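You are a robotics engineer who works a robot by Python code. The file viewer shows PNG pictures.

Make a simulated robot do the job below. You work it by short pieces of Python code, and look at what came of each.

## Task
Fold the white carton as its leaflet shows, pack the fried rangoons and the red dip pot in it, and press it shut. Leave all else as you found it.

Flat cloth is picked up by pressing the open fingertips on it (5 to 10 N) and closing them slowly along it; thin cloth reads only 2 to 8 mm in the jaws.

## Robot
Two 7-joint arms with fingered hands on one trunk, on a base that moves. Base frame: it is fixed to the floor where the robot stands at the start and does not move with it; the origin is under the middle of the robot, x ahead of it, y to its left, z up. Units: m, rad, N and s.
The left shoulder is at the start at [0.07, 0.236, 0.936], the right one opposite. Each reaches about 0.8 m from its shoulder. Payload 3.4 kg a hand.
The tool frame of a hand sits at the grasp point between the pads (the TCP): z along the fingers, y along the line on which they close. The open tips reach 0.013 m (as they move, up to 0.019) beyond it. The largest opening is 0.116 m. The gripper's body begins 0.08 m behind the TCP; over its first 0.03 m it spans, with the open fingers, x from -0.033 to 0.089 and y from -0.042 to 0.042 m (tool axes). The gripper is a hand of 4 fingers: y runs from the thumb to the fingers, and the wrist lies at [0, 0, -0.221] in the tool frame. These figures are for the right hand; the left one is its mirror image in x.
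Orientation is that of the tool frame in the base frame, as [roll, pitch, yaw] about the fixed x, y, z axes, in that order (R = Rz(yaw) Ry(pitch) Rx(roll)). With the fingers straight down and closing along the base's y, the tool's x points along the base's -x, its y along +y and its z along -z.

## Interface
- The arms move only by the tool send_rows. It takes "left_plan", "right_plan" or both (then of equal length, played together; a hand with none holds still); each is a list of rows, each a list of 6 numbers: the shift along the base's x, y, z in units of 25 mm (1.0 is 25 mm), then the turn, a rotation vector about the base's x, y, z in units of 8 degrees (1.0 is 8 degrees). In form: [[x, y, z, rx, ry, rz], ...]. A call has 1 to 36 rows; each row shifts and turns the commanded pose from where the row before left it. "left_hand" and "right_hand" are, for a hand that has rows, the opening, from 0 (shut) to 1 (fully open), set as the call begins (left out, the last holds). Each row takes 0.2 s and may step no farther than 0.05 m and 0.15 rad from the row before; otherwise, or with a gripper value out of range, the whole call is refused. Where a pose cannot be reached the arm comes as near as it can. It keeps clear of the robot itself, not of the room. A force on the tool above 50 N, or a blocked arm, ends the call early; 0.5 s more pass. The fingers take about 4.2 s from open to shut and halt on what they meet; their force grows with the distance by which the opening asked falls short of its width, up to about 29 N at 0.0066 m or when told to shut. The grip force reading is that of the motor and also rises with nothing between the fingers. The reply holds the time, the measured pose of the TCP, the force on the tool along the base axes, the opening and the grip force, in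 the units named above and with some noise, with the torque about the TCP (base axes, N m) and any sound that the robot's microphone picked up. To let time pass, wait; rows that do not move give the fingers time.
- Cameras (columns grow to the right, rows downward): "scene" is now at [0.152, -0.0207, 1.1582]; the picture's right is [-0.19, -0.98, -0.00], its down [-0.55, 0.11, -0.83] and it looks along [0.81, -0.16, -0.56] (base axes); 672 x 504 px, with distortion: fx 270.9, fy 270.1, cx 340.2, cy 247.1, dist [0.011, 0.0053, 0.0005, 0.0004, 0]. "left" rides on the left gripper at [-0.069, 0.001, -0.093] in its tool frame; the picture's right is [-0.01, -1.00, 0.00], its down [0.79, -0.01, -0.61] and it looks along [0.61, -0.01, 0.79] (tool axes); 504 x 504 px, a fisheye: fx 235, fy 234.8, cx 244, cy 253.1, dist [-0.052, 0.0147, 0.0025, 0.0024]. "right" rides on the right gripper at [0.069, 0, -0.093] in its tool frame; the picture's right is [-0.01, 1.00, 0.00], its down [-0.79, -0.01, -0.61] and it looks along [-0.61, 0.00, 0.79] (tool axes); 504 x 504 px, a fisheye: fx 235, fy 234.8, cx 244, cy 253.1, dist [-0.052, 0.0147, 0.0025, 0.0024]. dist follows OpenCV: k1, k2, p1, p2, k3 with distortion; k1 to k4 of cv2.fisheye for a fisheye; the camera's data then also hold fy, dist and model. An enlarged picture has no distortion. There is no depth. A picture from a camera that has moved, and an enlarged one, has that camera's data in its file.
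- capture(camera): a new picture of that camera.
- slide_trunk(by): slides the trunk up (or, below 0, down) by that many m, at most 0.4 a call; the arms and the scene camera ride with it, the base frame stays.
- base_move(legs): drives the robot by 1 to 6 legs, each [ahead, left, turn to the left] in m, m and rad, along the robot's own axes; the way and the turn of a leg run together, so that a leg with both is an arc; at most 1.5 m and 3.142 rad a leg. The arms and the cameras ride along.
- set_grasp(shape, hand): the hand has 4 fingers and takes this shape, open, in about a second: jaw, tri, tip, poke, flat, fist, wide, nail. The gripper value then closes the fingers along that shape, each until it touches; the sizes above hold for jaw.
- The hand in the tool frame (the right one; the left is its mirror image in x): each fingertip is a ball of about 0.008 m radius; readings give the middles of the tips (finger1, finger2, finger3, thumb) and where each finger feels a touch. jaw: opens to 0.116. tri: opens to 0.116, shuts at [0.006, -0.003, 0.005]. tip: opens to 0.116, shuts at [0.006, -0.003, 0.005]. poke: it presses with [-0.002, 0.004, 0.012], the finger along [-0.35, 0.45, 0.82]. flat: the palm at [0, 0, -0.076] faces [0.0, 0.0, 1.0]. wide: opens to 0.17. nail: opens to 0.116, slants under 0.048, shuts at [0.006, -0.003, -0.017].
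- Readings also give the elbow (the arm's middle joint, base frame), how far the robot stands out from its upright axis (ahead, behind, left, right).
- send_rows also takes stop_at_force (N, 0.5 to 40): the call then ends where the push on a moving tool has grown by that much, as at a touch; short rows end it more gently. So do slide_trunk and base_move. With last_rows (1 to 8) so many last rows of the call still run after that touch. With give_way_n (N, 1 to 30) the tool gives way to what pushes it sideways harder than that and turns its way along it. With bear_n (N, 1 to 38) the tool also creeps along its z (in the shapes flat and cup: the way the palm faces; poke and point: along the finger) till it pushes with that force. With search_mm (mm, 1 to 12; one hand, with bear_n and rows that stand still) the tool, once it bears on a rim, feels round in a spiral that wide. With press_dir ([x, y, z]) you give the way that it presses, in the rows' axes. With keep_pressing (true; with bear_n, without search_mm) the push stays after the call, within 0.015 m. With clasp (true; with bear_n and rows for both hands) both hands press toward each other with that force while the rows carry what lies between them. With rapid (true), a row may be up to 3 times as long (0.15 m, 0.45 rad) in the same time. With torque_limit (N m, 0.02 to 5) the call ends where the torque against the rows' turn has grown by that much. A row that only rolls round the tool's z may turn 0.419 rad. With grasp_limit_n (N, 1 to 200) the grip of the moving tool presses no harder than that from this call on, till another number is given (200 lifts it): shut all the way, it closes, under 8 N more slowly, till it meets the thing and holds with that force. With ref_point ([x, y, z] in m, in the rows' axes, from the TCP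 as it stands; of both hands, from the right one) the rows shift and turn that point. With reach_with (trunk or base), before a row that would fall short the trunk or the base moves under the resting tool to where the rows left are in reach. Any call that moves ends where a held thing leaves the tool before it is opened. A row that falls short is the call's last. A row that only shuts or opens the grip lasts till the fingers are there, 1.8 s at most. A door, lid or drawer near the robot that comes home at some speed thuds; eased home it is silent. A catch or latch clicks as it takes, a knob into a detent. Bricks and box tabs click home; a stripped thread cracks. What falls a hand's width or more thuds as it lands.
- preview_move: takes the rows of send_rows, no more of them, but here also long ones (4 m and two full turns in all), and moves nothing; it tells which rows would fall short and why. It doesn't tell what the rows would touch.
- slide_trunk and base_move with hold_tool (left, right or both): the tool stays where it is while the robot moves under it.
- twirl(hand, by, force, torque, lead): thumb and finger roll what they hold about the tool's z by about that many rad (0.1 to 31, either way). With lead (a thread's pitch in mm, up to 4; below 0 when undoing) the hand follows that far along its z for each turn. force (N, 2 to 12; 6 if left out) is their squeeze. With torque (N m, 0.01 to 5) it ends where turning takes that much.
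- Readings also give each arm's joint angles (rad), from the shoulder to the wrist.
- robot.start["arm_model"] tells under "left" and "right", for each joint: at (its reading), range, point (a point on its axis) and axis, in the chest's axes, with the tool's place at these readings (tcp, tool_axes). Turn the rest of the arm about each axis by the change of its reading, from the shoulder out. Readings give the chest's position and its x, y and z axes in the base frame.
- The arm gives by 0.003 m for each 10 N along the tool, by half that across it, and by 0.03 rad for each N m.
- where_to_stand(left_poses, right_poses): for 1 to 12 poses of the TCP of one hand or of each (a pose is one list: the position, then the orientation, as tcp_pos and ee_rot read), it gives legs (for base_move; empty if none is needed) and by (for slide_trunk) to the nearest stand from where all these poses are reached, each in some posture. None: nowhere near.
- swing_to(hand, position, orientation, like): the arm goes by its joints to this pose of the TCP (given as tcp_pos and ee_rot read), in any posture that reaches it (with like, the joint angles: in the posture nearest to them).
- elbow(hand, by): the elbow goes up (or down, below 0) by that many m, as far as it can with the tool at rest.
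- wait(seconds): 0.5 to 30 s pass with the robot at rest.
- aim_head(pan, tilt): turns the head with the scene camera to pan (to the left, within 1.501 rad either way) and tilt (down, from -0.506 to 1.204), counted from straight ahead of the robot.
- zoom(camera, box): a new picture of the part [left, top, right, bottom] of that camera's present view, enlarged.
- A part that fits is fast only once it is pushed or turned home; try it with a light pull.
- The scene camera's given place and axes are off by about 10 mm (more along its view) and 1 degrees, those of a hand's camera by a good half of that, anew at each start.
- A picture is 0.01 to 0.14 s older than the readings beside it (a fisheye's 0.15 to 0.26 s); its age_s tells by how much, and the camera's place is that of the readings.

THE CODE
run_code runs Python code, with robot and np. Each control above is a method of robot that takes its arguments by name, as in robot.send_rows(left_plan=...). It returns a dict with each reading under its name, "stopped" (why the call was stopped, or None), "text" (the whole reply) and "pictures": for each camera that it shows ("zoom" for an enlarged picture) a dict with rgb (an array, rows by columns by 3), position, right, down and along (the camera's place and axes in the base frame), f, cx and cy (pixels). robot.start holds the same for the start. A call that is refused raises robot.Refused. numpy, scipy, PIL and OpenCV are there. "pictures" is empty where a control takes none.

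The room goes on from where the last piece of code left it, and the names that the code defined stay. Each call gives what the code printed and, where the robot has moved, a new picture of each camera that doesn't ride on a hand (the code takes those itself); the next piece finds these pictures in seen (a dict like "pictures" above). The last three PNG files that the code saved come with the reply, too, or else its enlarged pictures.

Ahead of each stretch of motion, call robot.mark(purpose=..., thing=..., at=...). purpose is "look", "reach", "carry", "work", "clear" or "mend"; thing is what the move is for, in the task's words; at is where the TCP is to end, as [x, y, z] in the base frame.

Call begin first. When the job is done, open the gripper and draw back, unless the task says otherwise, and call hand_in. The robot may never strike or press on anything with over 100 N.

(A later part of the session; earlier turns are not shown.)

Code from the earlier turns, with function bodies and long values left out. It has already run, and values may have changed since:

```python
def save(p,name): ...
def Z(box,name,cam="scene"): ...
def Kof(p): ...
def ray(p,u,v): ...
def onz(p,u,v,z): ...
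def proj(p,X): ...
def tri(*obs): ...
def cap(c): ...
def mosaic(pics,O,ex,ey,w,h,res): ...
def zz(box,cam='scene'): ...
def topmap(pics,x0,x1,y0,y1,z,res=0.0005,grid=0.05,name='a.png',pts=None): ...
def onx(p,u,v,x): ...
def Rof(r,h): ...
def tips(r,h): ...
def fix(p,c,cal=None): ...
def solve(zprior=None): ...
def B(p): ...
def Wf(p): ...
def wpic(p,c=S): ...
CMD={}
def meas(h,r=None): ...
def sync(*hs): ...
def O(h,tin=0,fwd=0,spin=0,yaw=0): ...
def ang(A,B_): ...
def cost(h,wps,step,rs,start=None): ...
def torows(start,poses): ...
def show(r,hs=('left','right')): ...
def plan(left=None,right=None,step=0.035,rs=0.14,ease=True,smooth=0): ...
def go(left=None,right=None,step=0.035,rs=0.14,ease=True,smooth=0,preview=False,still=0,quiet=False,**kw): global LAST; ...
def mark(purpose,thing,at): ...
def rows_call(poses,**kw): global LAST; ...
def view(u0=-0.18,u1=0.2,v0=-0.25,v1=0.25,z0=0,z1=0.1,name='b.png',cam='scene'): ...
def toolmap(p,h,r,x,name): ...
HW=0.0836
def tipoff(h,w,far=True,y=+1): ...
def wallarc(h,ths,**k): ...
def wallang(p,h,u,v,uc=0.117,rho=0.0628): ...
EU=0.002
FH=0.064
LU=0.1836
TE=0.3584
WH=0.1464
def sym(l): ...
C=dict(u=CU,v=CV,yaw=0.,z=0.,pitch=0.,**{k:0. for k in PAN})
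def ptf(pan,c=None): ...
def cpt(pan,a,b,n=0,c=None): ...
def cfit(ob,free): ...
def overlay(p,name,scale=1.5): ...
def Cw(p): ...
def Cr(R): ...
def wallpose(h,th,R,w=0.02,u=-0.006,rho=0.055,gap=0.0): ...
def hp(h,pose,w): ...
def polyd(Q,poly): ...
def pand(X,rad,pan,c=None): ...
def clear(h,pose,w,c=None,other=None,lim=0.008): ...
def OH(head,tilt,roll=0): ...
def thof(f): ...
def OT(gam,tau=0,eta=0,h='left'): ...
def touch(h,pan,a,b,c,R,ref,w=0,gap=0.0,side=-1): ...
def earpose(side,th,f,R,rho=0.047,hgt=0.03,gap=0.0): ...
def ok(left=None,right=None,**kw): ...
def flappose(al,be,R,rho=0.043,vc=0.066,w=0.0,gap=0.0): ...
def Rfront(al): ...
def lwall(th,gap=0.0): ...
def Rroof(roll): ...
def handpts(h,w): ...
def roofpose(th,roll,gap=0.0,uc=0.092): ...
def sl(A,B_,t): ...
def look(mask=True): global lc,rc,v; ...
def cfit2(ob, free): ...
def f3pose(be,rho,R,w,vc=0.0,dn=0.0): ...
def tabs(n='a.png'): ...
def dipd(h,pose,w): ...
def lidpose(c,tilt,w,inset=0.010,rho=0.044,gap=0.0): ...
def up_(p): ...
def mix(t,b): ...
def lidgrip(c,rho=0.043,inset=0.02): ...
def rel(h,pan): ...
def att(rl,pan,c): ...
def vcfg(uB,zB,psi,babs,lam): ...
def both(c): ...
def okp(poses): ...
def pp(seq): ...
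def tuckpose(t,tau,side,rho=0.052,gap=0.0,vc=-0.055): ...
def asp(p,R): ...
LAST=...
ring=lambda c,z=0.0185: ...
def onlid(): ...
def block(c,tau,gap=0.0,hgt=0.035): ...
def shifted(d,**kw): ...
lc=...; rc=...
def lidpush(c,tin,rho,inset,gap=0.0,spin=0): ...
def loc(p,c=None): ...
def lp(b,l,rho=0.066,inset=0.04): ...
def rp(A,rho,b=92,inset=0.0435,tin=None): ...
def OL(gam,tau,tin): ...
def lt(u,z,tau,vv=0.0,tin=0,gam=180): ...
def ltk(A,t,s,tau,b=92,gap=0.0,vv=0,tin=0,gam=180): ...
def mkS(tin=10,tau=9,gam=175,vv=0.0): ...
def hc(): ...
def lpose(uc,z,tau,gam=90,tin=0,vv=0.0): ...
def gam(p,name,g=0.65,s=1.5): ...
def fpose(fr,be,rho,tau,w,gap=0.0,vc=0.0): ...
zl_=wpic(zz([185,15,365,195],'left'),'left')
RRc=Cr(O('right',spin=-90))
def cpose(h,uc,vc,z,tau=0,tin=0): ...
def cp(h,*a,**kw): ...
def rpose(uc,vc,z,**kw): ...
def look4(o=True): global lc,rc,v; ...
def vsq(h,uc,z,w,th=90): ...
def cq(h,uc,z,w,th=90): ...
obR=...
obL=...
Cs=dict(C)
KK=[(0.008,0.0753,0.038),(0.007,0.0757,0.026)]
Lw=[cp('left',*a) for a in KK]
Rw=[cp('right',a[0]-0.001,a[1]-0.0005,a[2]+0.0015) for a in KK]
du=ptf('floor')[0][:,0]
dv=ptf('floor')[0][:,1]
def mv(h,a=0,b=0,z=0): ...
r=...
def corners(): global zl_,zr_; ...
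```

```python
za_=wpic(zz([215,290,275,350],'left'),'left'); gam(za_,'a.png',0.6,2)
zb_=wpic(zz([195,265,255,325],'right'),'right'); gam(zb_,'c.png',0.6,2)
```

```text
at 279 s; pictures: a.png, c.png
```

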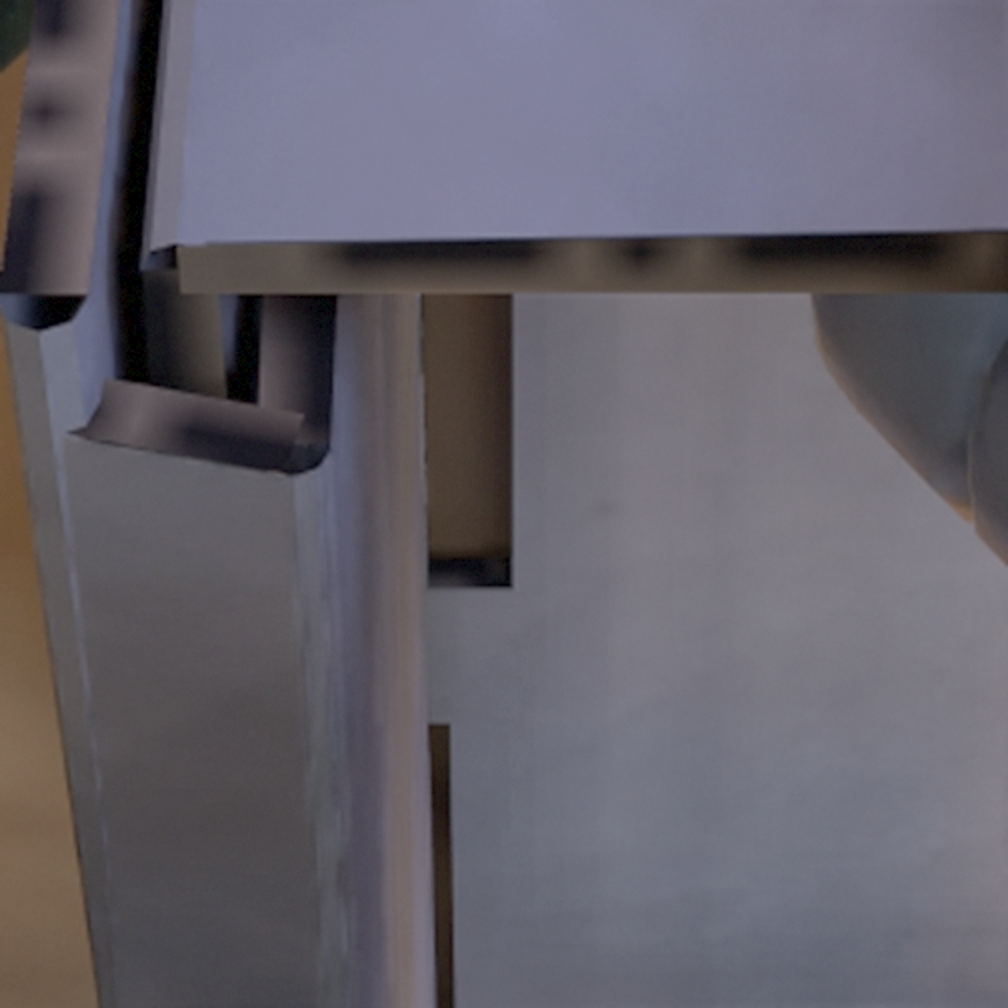

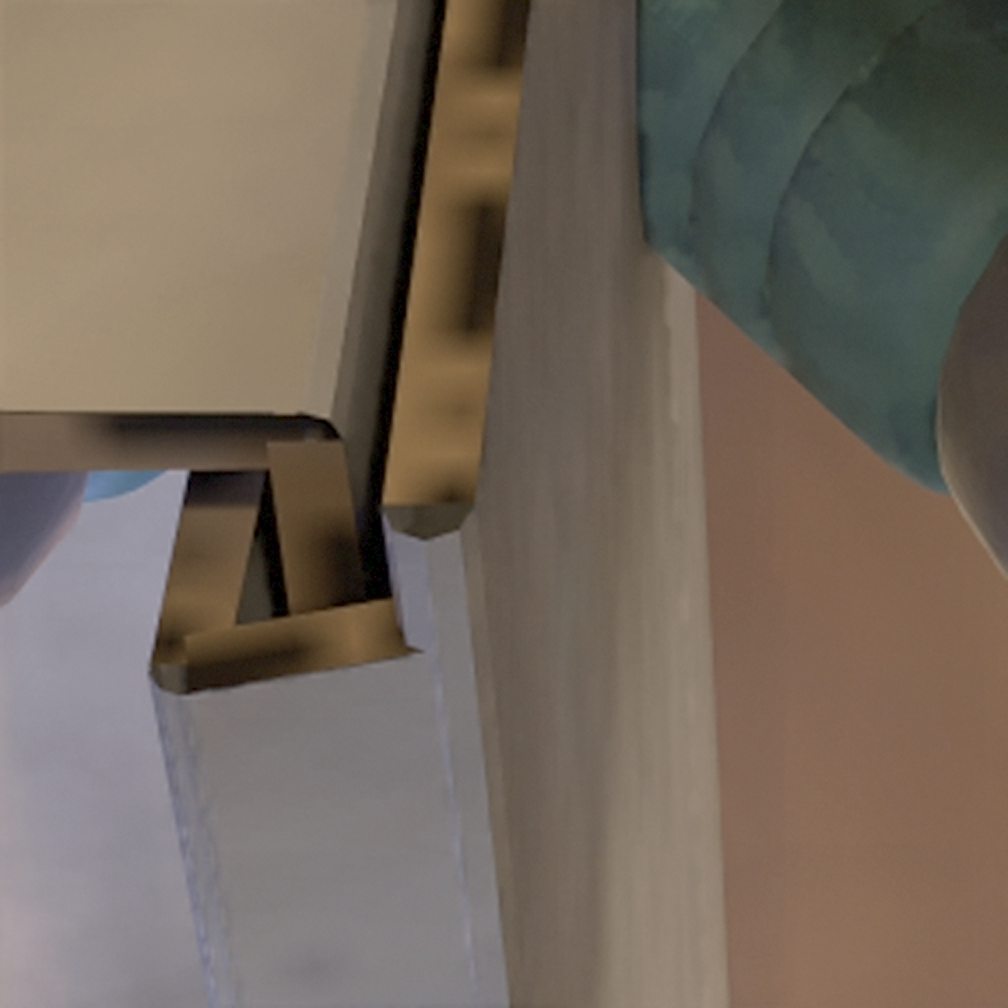

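```python
mark('work','tabs of the inner front flap',mv('left',0,0,-0.008)[0])
r=go([mv('left',0,0,-0.008)],[mv('right',0,0,-0.009)],step=0.002,ease=False,still=2)
print(r['left_fingertips'],r['right_fingertips'])
def spines(d=0):
    global za_,zb_
    za_=wpic(zz([210,290+d,280,360+d],'left'),'left'); gam(za_,'a.png',0.6,2)
    zb_=wpic(zz([190,265+d,260,335+d],'right'),'right'); gam(zb_,'c.png',0.6,2)
spines()
```

```text
t 281.3 stop: stopped in row 6 (right hand): the held thing left the tool; the commanded pose is now the measured one
  left p [0.0637 0.1209 0.0206] err [0.0015 0.0006 0.004 ] 0.012 F [-0.1 -0.2  3. ] w 0.0 g 27.6 q [ 0.9   0.74 -1.41  2.12 -2.14  1.55  1.15]
  right p [ 0.0368 -0.0295  0.0227] err [-0.002   0.002   0.0059] 0.015 F [-0.9 -0.9  3.7] w 0.0112 g 27.7 q [ 1.66  0.33 -2.16  2.07 -1.79  1.03  1.96]
    left_touch [None, [0.0173, 0.003, 0.0039], [0.0189, -0.0029, 0.0043], None]
    right_touch [None, [-0.0194, 0.0024, 0.0021], [-0.0197, -0.004, 0.002], None]
    left joints allow a turn about the tool's z of [4.363, -2.269]
    right joints allow a turn about the tool's z of [1.047, -4.887]
    stopped in row 6 (right hand) the held thing left the tool; the commanded pose is now the measured one
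[[-0.0187, 0.0059, 0.004], [0.0194, 0.0084, 0.0039], [0.019, -0.0077, 0.0036], [-0.018, -0.003, 0.0032]] [[0.0186, 0.0038, 0.0], [-0.0195, 0.0072, 0.0015], [-0.0182, -0.0078, 0.0013], [0.0181, -0.0063, 0.0009]]
at 282 s; pictures: scene, a.png, c.png
```

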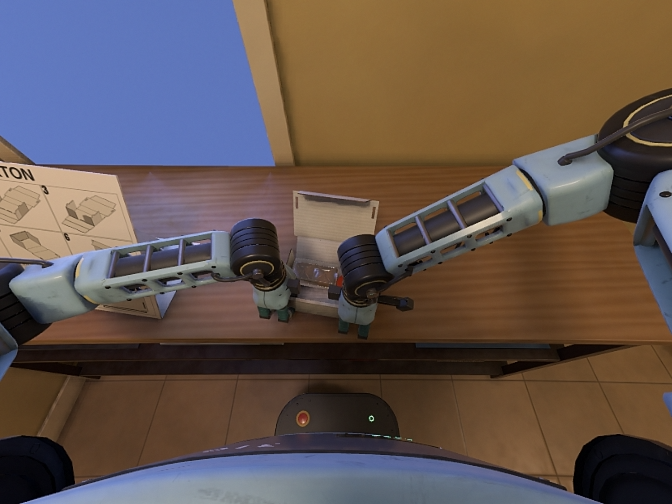

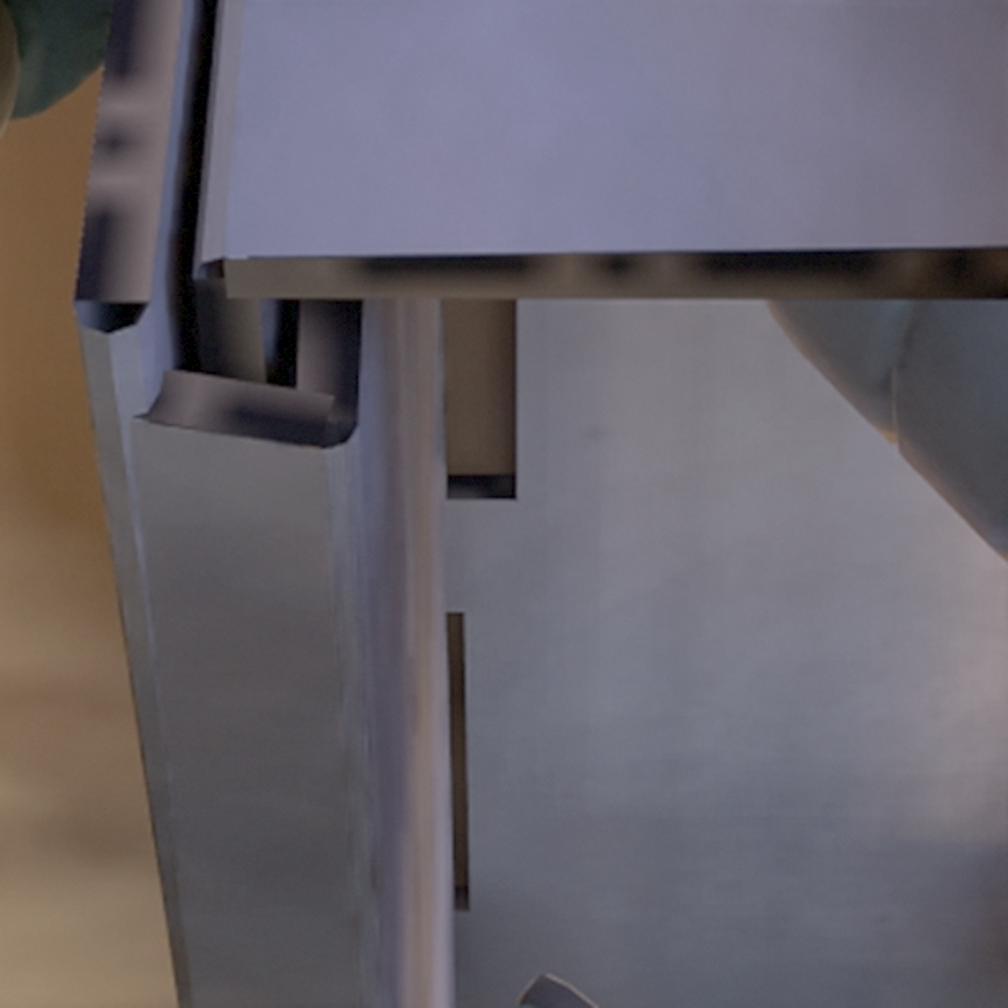

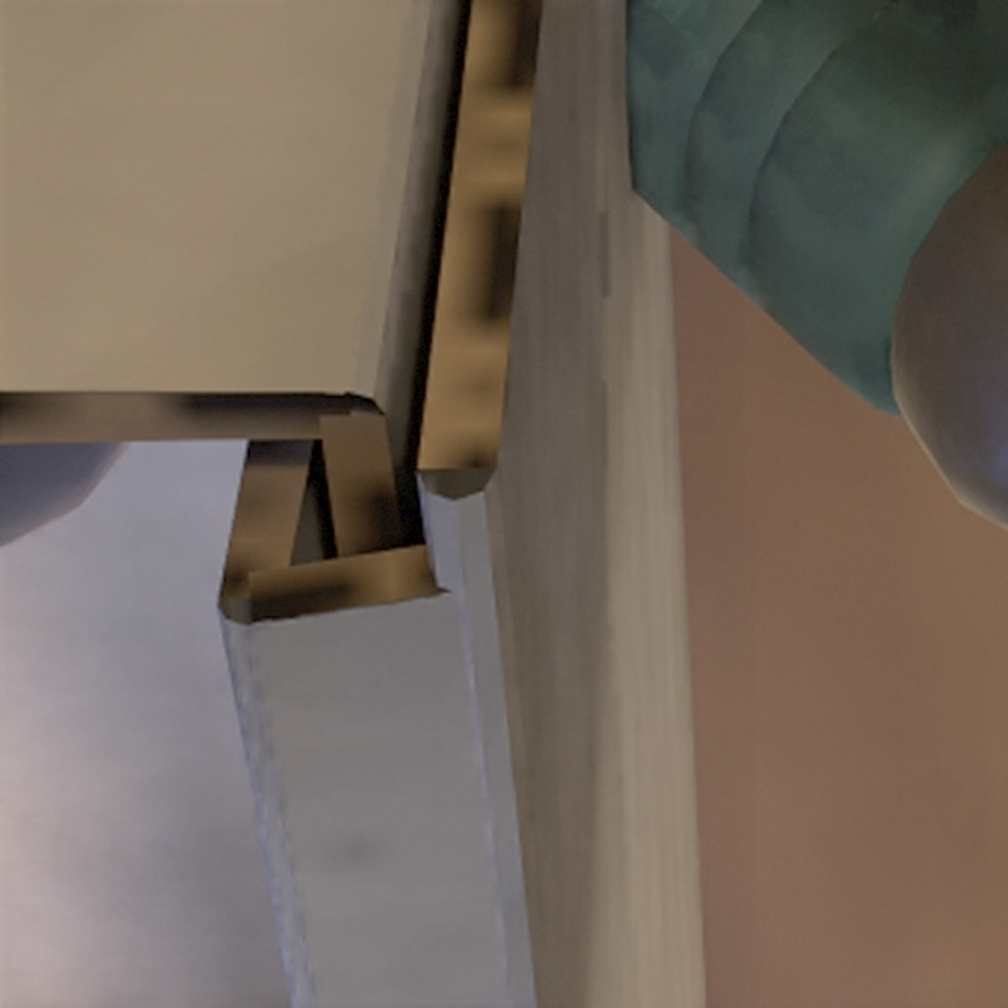

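```python
look4(False)
sync('left','right')
# carton pose from the two pinches and the cameras' earlier fit
TL,TR=Wf(tips(LAST,'left')),Wf(tips(LAST,'right'))
mL,mR=TL[1:3].mean(0),TR[1:3].mean(0); print(loc(mL),loc(mR),loc(TL[3]),loc(TR[3]))
print(ang(meas('left')[1],OL(90,0,0)),ang(meas('right')[1],RRc))
```

```text
[0.0013 0.0574 0.017 ] [ 0.0026 -0.0574  0.0216] [0.0048 0.0945 0.0172] [ 0.0087 -0.0943  0.0216]
0.011724053589201514 0.014238573882998777
at 282 s; pictures: b.png, a.png, c.png
```

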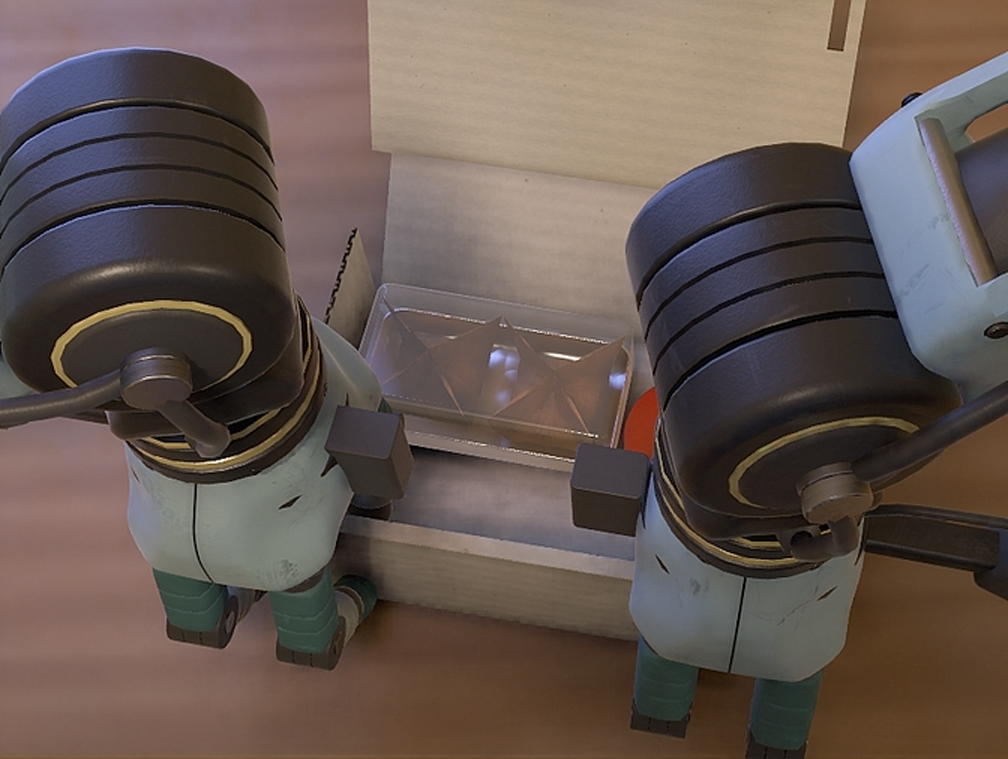

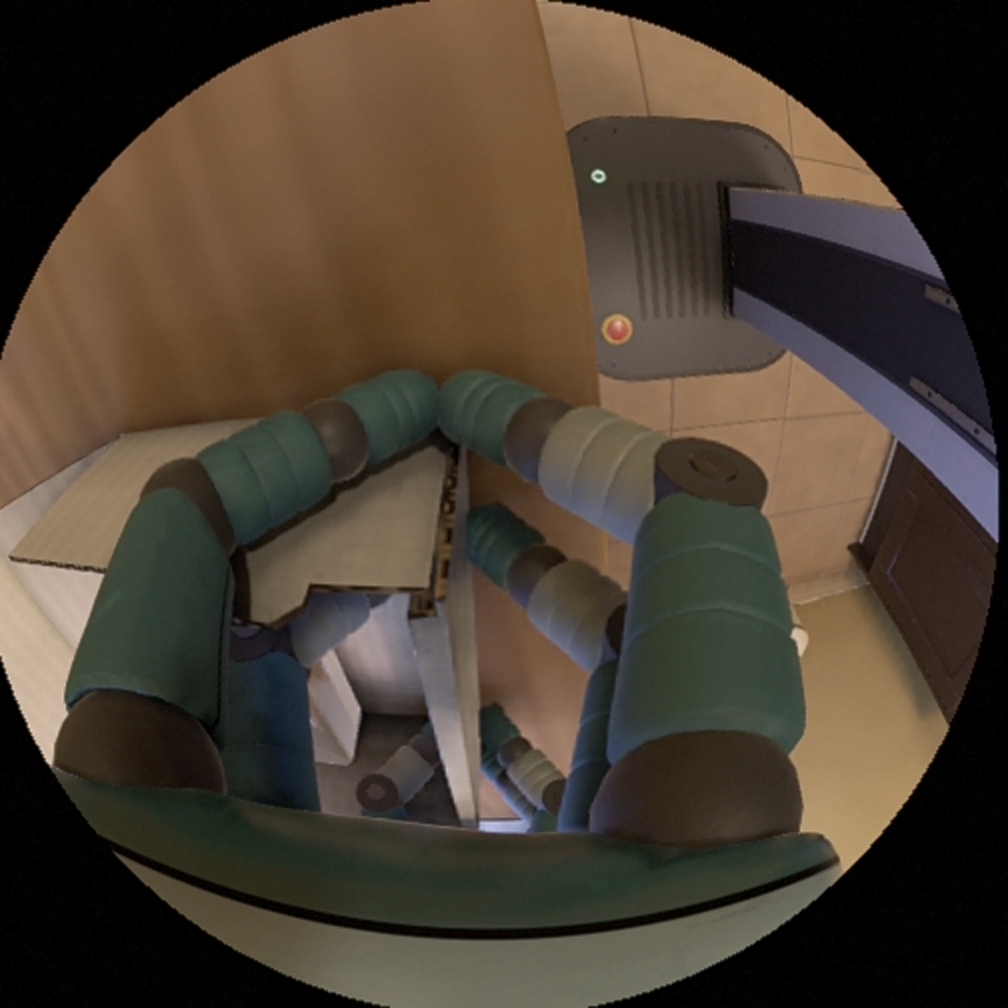

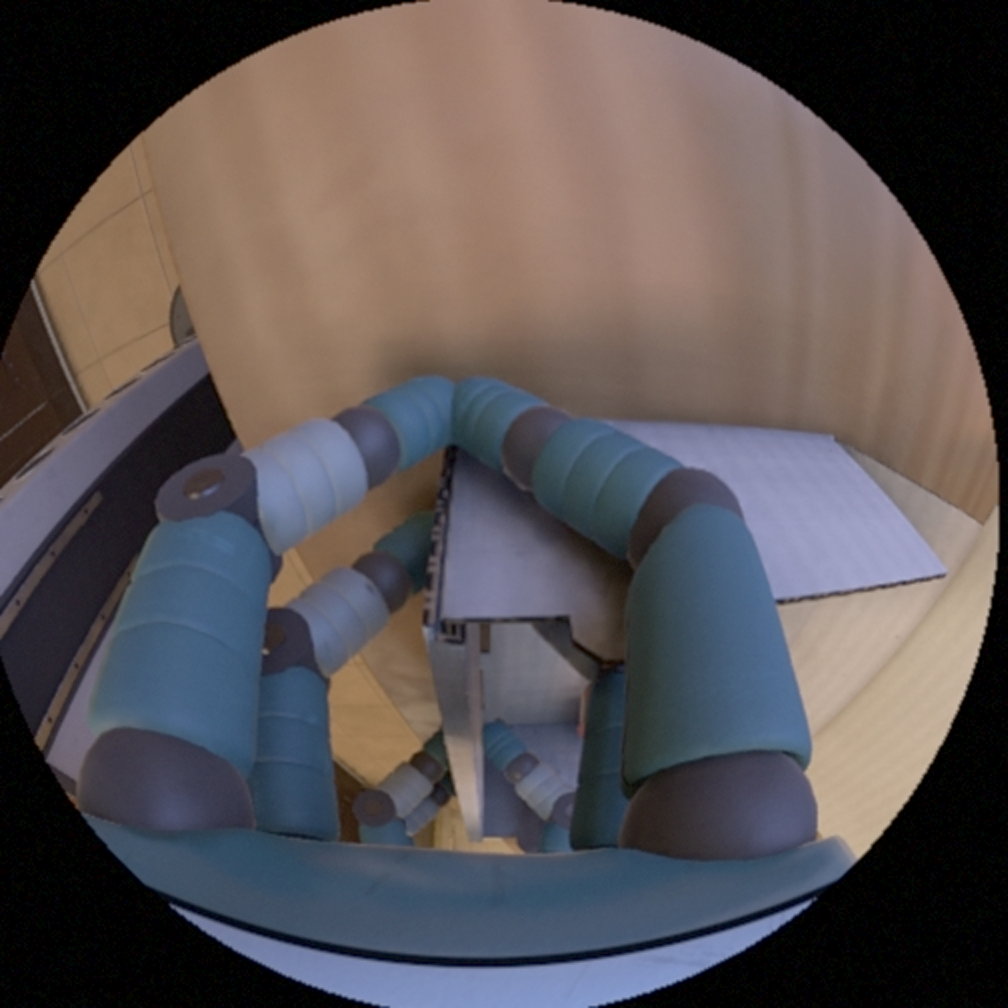

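```python
C.update(front=90,spine=90,flap=90,wL=90,wR=90,yaw=C['yaw']+0.4,u=C['u']-0.0003)
def rpress(zin,t,vo=0.0928,uc=0.0027):
    R=Cr(O('right',spin=-90,tin=t)); Rf,t0=ptf('floor')
    return t0+Rf@[uc,-(vo-0.038*np.cos(np.radians(t))),zin-0.001]-R@[-0.019,0,0.0045],R
Rw=[rpress(0.035,2,0.0943),rpress(0.058,10,0.0935),rpress(0.074,21,0.093),rpress(0.081,28)]
PR,n=plan(None,Rw,0.012,0.12,True,1); PR=[CMD['right']]*3+PR['right']
print([clear('right',a,0.02,lim=0.003) for a in PR[3:]], clear('right',rpress(0.073,28),0))
if okp({'right':PR}):
    mark('work','top of the front wall, to seat its tabs',rpress(0.072,28)[0])
    r=rows_call({'right':PR},right_hand=0.02/0.116)
    if not r['stopped']:
        r=rows_call({'right':[CMD['right']]*3,'left':[CMD['left']]*3},right_hand=0,left_hand=0,grasp_limit_n=12)
    print(np.round([loc(x) for x in Wf(tips(r,'right'))],4))
    look4(False); za_=wpic(zz([210,290,280,360],'left'),'left'); gam(za_,'c.png',0.6,2)
```

```text
[{'wR': (0.2, 38)}, {'wR': (0.7, 36)}, {'wR': (1.3, 22)}, {'wR': (0.9, 22)}, {'wR': (0.5, 22)}, {'wR': (0.0, 22)}, {'wR': (-0.0, 22)}] {'wR': (-0.0, 22), 'eR': (1.0, 44), 'front': (-0.0, 44), 'spine': (-0.0, 44), 'flap': (0.5, 66)}
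every row is in reach
t 286.1 stop: None
  left p [0.064  0.1208 0.0206] err [ 0.0003 -0.0001  0.    ] 0.007 F [-1.5  1.   3.3] w 0.0001 g 27.9 q [ 0.9   0.74 -1.41  2.12 -2.14  1.56  1.15]
  right p [ 0.0383 -0.0333  0.0738] err [ 0.0013 -0.0018 -0.0023] 0.010 F [0.1 0.2 1.2] w 0.0199 g 0.0 q [ 1.69  0.81 -2.18  2.36 -2.06  0.68  1.87]
    left_touch [None, [0.0179, 0.0028, 0.0044], [0.0186, -0.0032, 0.0042], None]
    right_touch [None, None, None, [0.015, -0.0194, 0.0139]]
    right joints allow a turn about the tool's z of [1.222, -5.236]
t 287.9 stop: None
  left p [0.0641 0.1207 0.0208] err [ 0.0004 -0.0001  0.0002] 0.002 F [0.1 1.5 3.9] w 0.0005 g 12.2 q [ 0.9   0.74 -1.41  2.12 -2.14  1.56  1.15]
  right p [ 0.0384 -0.033   0.0736] err [ 0.0014 -0.0015 -0.0025] 0.010 F [ 0.4 -0.2  0.1] w 0.0 g 2.9 q [ 1.69  0.81 -2.18  2.36 -2.06  0.68  1.87]
    left_mean force [-0.64, 0.52, 3.44]
    left_touch [None, [0.0182, 0.0046, 0.0035], [0.0192, -0.0028, 0.0047], None]
    right_mean force [0.06, -0.7, 0.14]
    left joints allow a turn about the tool's z of [4.363, -2.269]
    right joints allow a turn about the tool's z of [1.222, -5.236]
[[-0.0017 -0.0941  0.0602]
 [-0.0006 -0.0601  0.0779]
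 [ 0.0114 -0.0605  0.0783]
 [ 0.0104 -0.0938  0.061 ]]
at 288 s; pictures: scene, b.png, a.png, c.png
```

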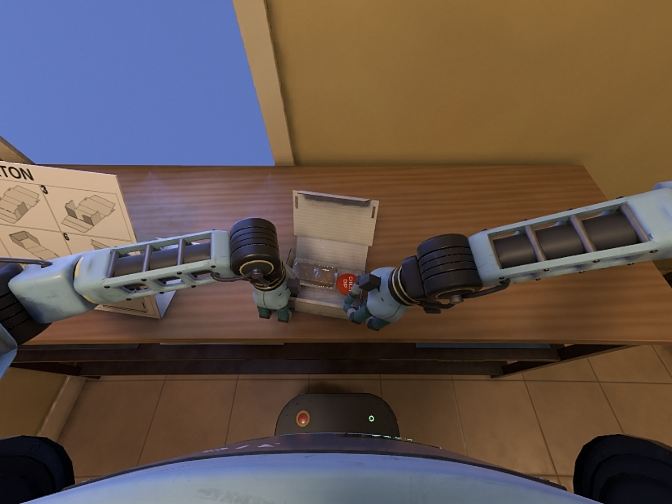

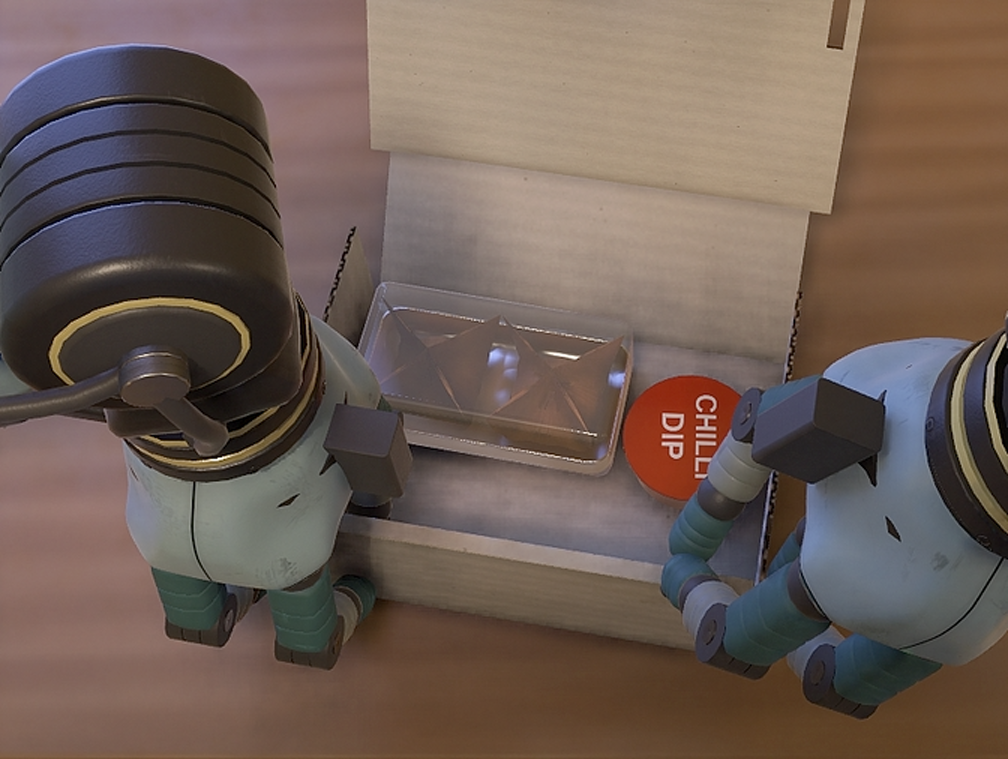

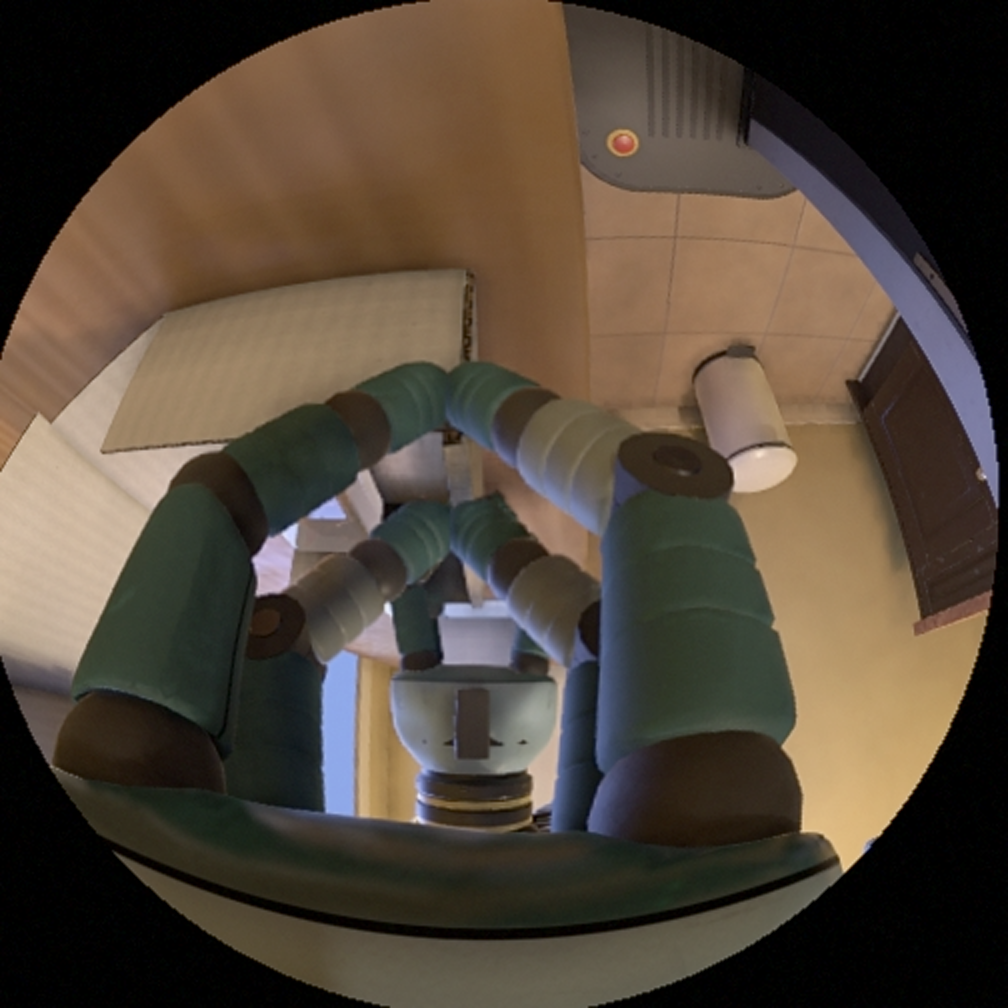

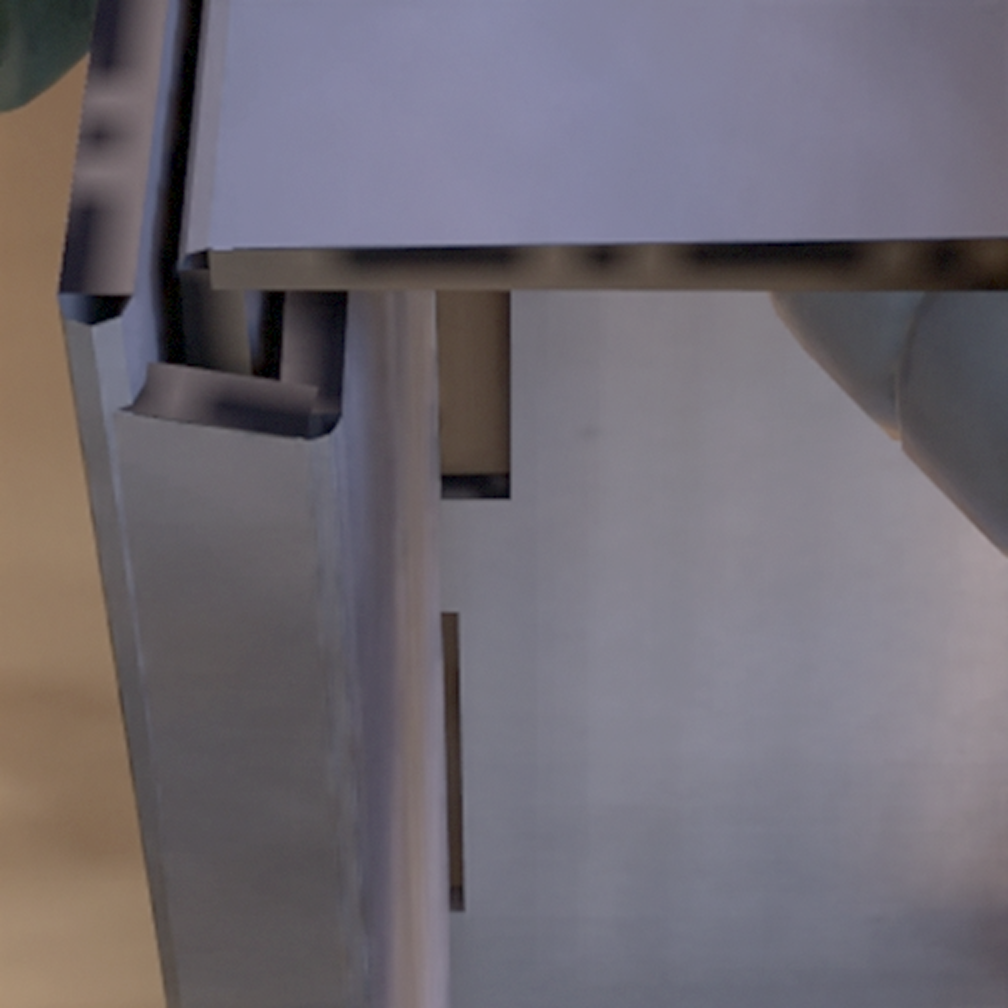

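```python
r=go(right=[mv('right',-0.004,0.0008,-0.002),mv('right',-0.004,0.0008,-0.013)],step=0.0018,ease=False,stop_at_force=12)
print(np.round([loc(x) for x in Wf(tips(r,'right'))],4))
za_=wpic(zz([210,290,280,360],'left'),'left'); gam(za_,'c.png',0.6,2)
zb_=wpic(zz([185,195,275,285],'right'),'right'); gam(zb_,'a.png',0.6,2)
```

```text
t 290.4 stop: stopped in row 9 (right hand): the force on the tool changed by as much as was asked; the commanded pose now lies on the row's line, as far along as the tool got
  left p [0.0639 0.1208 0.0205] err [ 0.0002 -0.0001 -0.0001] 0.002 F [-1.1  0.4  2.6] w 0.0005 g 12.0 q [ 0.9   0.74 -1.41  2.12 -2.14  1.56  1.15]
  right p [ 0.0359 -0.0294  0.0674] err [0.0026 0.0007 0.0043] 0.005 F [ 1.  -0.9  3. ] w 0.0 g 11.8 q [ 1.66  0.81 -2.18  2.36 -2.1   0.68  1.89]
    left_touch [None, [0.0186, 0.0028, 0.004], [0.0188, -0.0021, 0.0047], None]
    right joints allow a turn about the tool's z of [1.222, -5.411]
    heard click, click
    stopped in row 9 (right hand) the force on the tool changed by as much as was asked; the commanded pose now lies on the row's line, as far along as the tool got
[[-0.004  -0.0909  0.0549]
 [-0.0029 -0.057   0.0729]
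 [ 0.007  -0.0577  0.0724]
 [ 0.007  -0.0907  0.0556]]
at 290 s; pictures: scene, c.png, a.png
```

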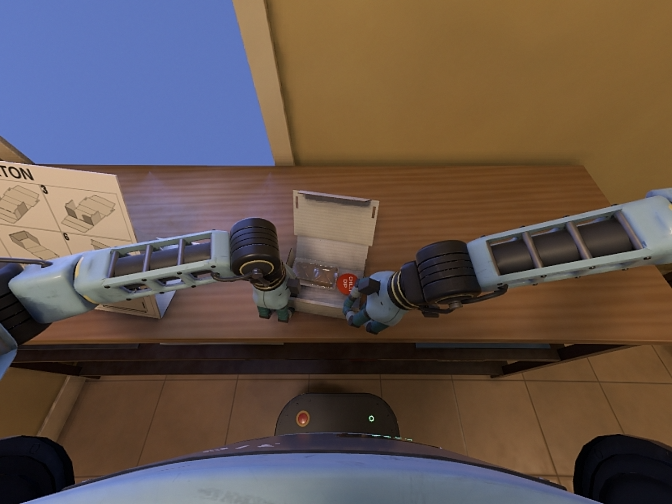

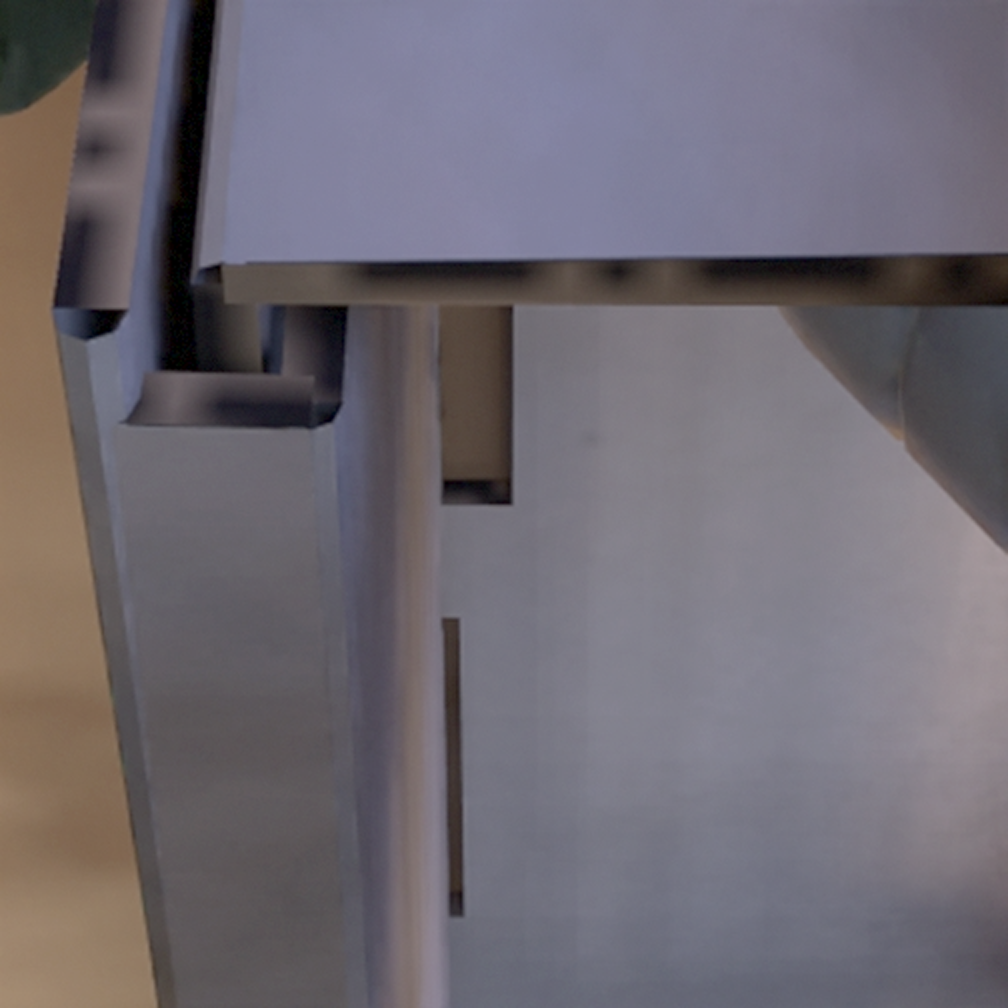

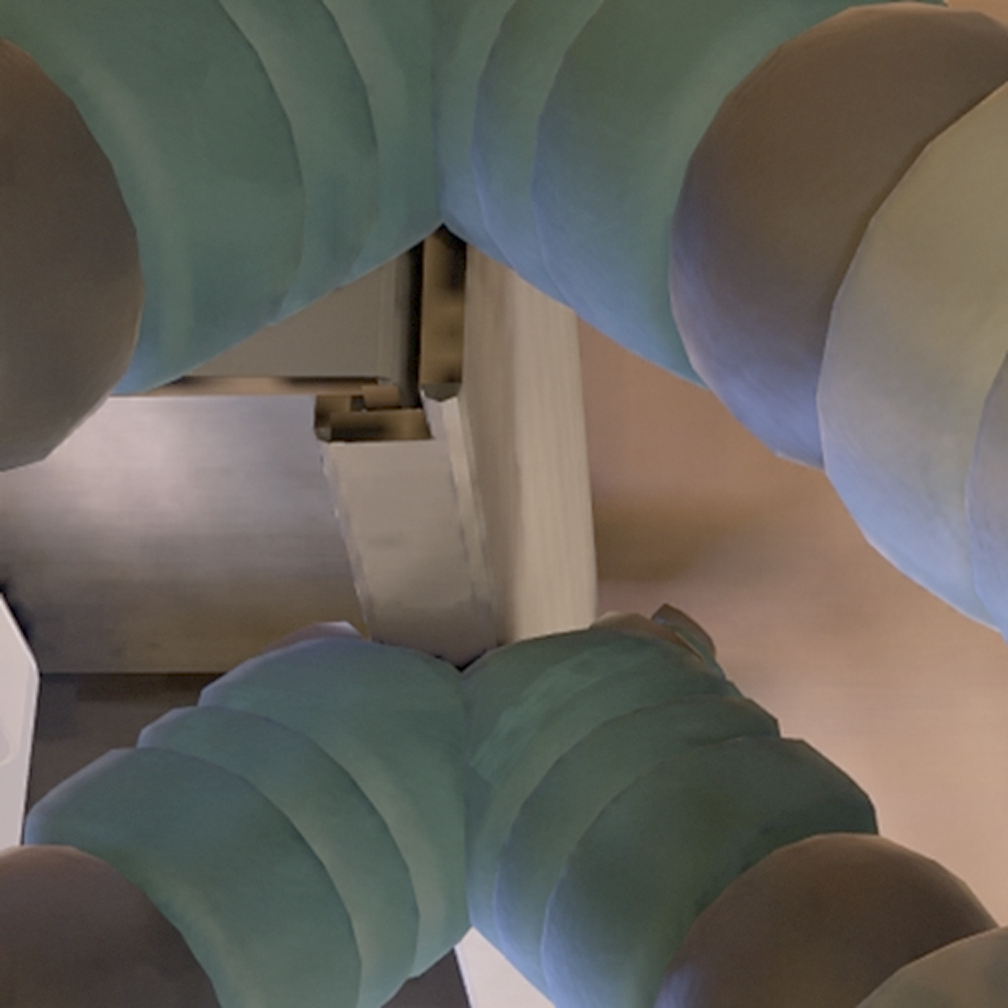

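```python
look4(False)
v3=view(0.12,0.3,-0.12,0.14,0.03,0.2,name=None); overlay(v3,'b.png')
def lgrip(b,A,rho=0.0845,inset=0.011,dl=5,out=0.0):
    c=dict(C,back=b,lid=A-b); Rl_,_=ptf('lid',c); d=np.radians(dl)
    z=np.cos(d)*Rl_[:,1]+np.sin(d)*Rl_[:,2]; x=-Rl_[:,0]; R=np.stack([x,np.cross(z,x),z],1)
    return cpt('lid',LU+rho,-0.0916+inset-out,0,c)-R@[0,0,0.004],R
print(C['back'],C['lid'],C['tuck'])
for b,A in [(50,65),(50,100),(50,130),(49,145),(48,149),(48,152),(50,153),(52,154)]:
    c=dict(C,back=b,lid=A-b); P_=lgrip(b,A); print(b,A,np.round(loc(cpt('tuck',TE+0.002,0,0,c)),4)[[0,2]],np.round(P_[0],3),clear('right',P_,0.002,c,lim=0.012))
```

```text
49.497472055685066 16.116254941914793 70.67408884703825
50 65 [0.161  0.1972] [ 0.227 -0.072  0.127] {'lid': (-0.6, 22), 'tuck': (2.7, 44)}
50 100 [0.0768 0.171 ] [ 0.177 -0.063  0.134] {'lid': (-0.6, 66), 'tuck': (2.7, 44)}
50 130 [0.0278 0.113 ] [ 0.138 -0.056  0.115] {'lid': (-0.6, 66), 'tuck': (2.7, 44)}
49 145 [0.017  0.0757] [ 0.124 -0.053  0.099] {'wR': (4.2, 4), 'lid': (-0.6, 22), 'tuck': (2.7, 44)}
48 149 [0.0164 0.0649] [ 0.122 -0.053  0.093] {'wR': (-0.3, 3), 'lid': (-0.6, 22), 'tuck': (2.7, 44)}
48 152 [0.0158 0.0572] [ 0.12  -0.053  0.089] {'wR': (-3.2, 2), 'lid': (-0.6, 66), 'tuck': (2.7, 44)}
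50 153 [0.0139 0.0561] [ 0.117 -0.052  0.089] {'wR': (-2.8, 2), 'lid': (-0.6, 66), 'tuck': (2.7, 44)}
52 154 [0.0121 0.055 ] [ 0.115 -0.052  0.089] {'wR': (-2.6, 2), 'lid': (-0.6, 66), 'tuck': (2.7, 44)}
at 290 s; pictures: a.png, c.png, b.png
```

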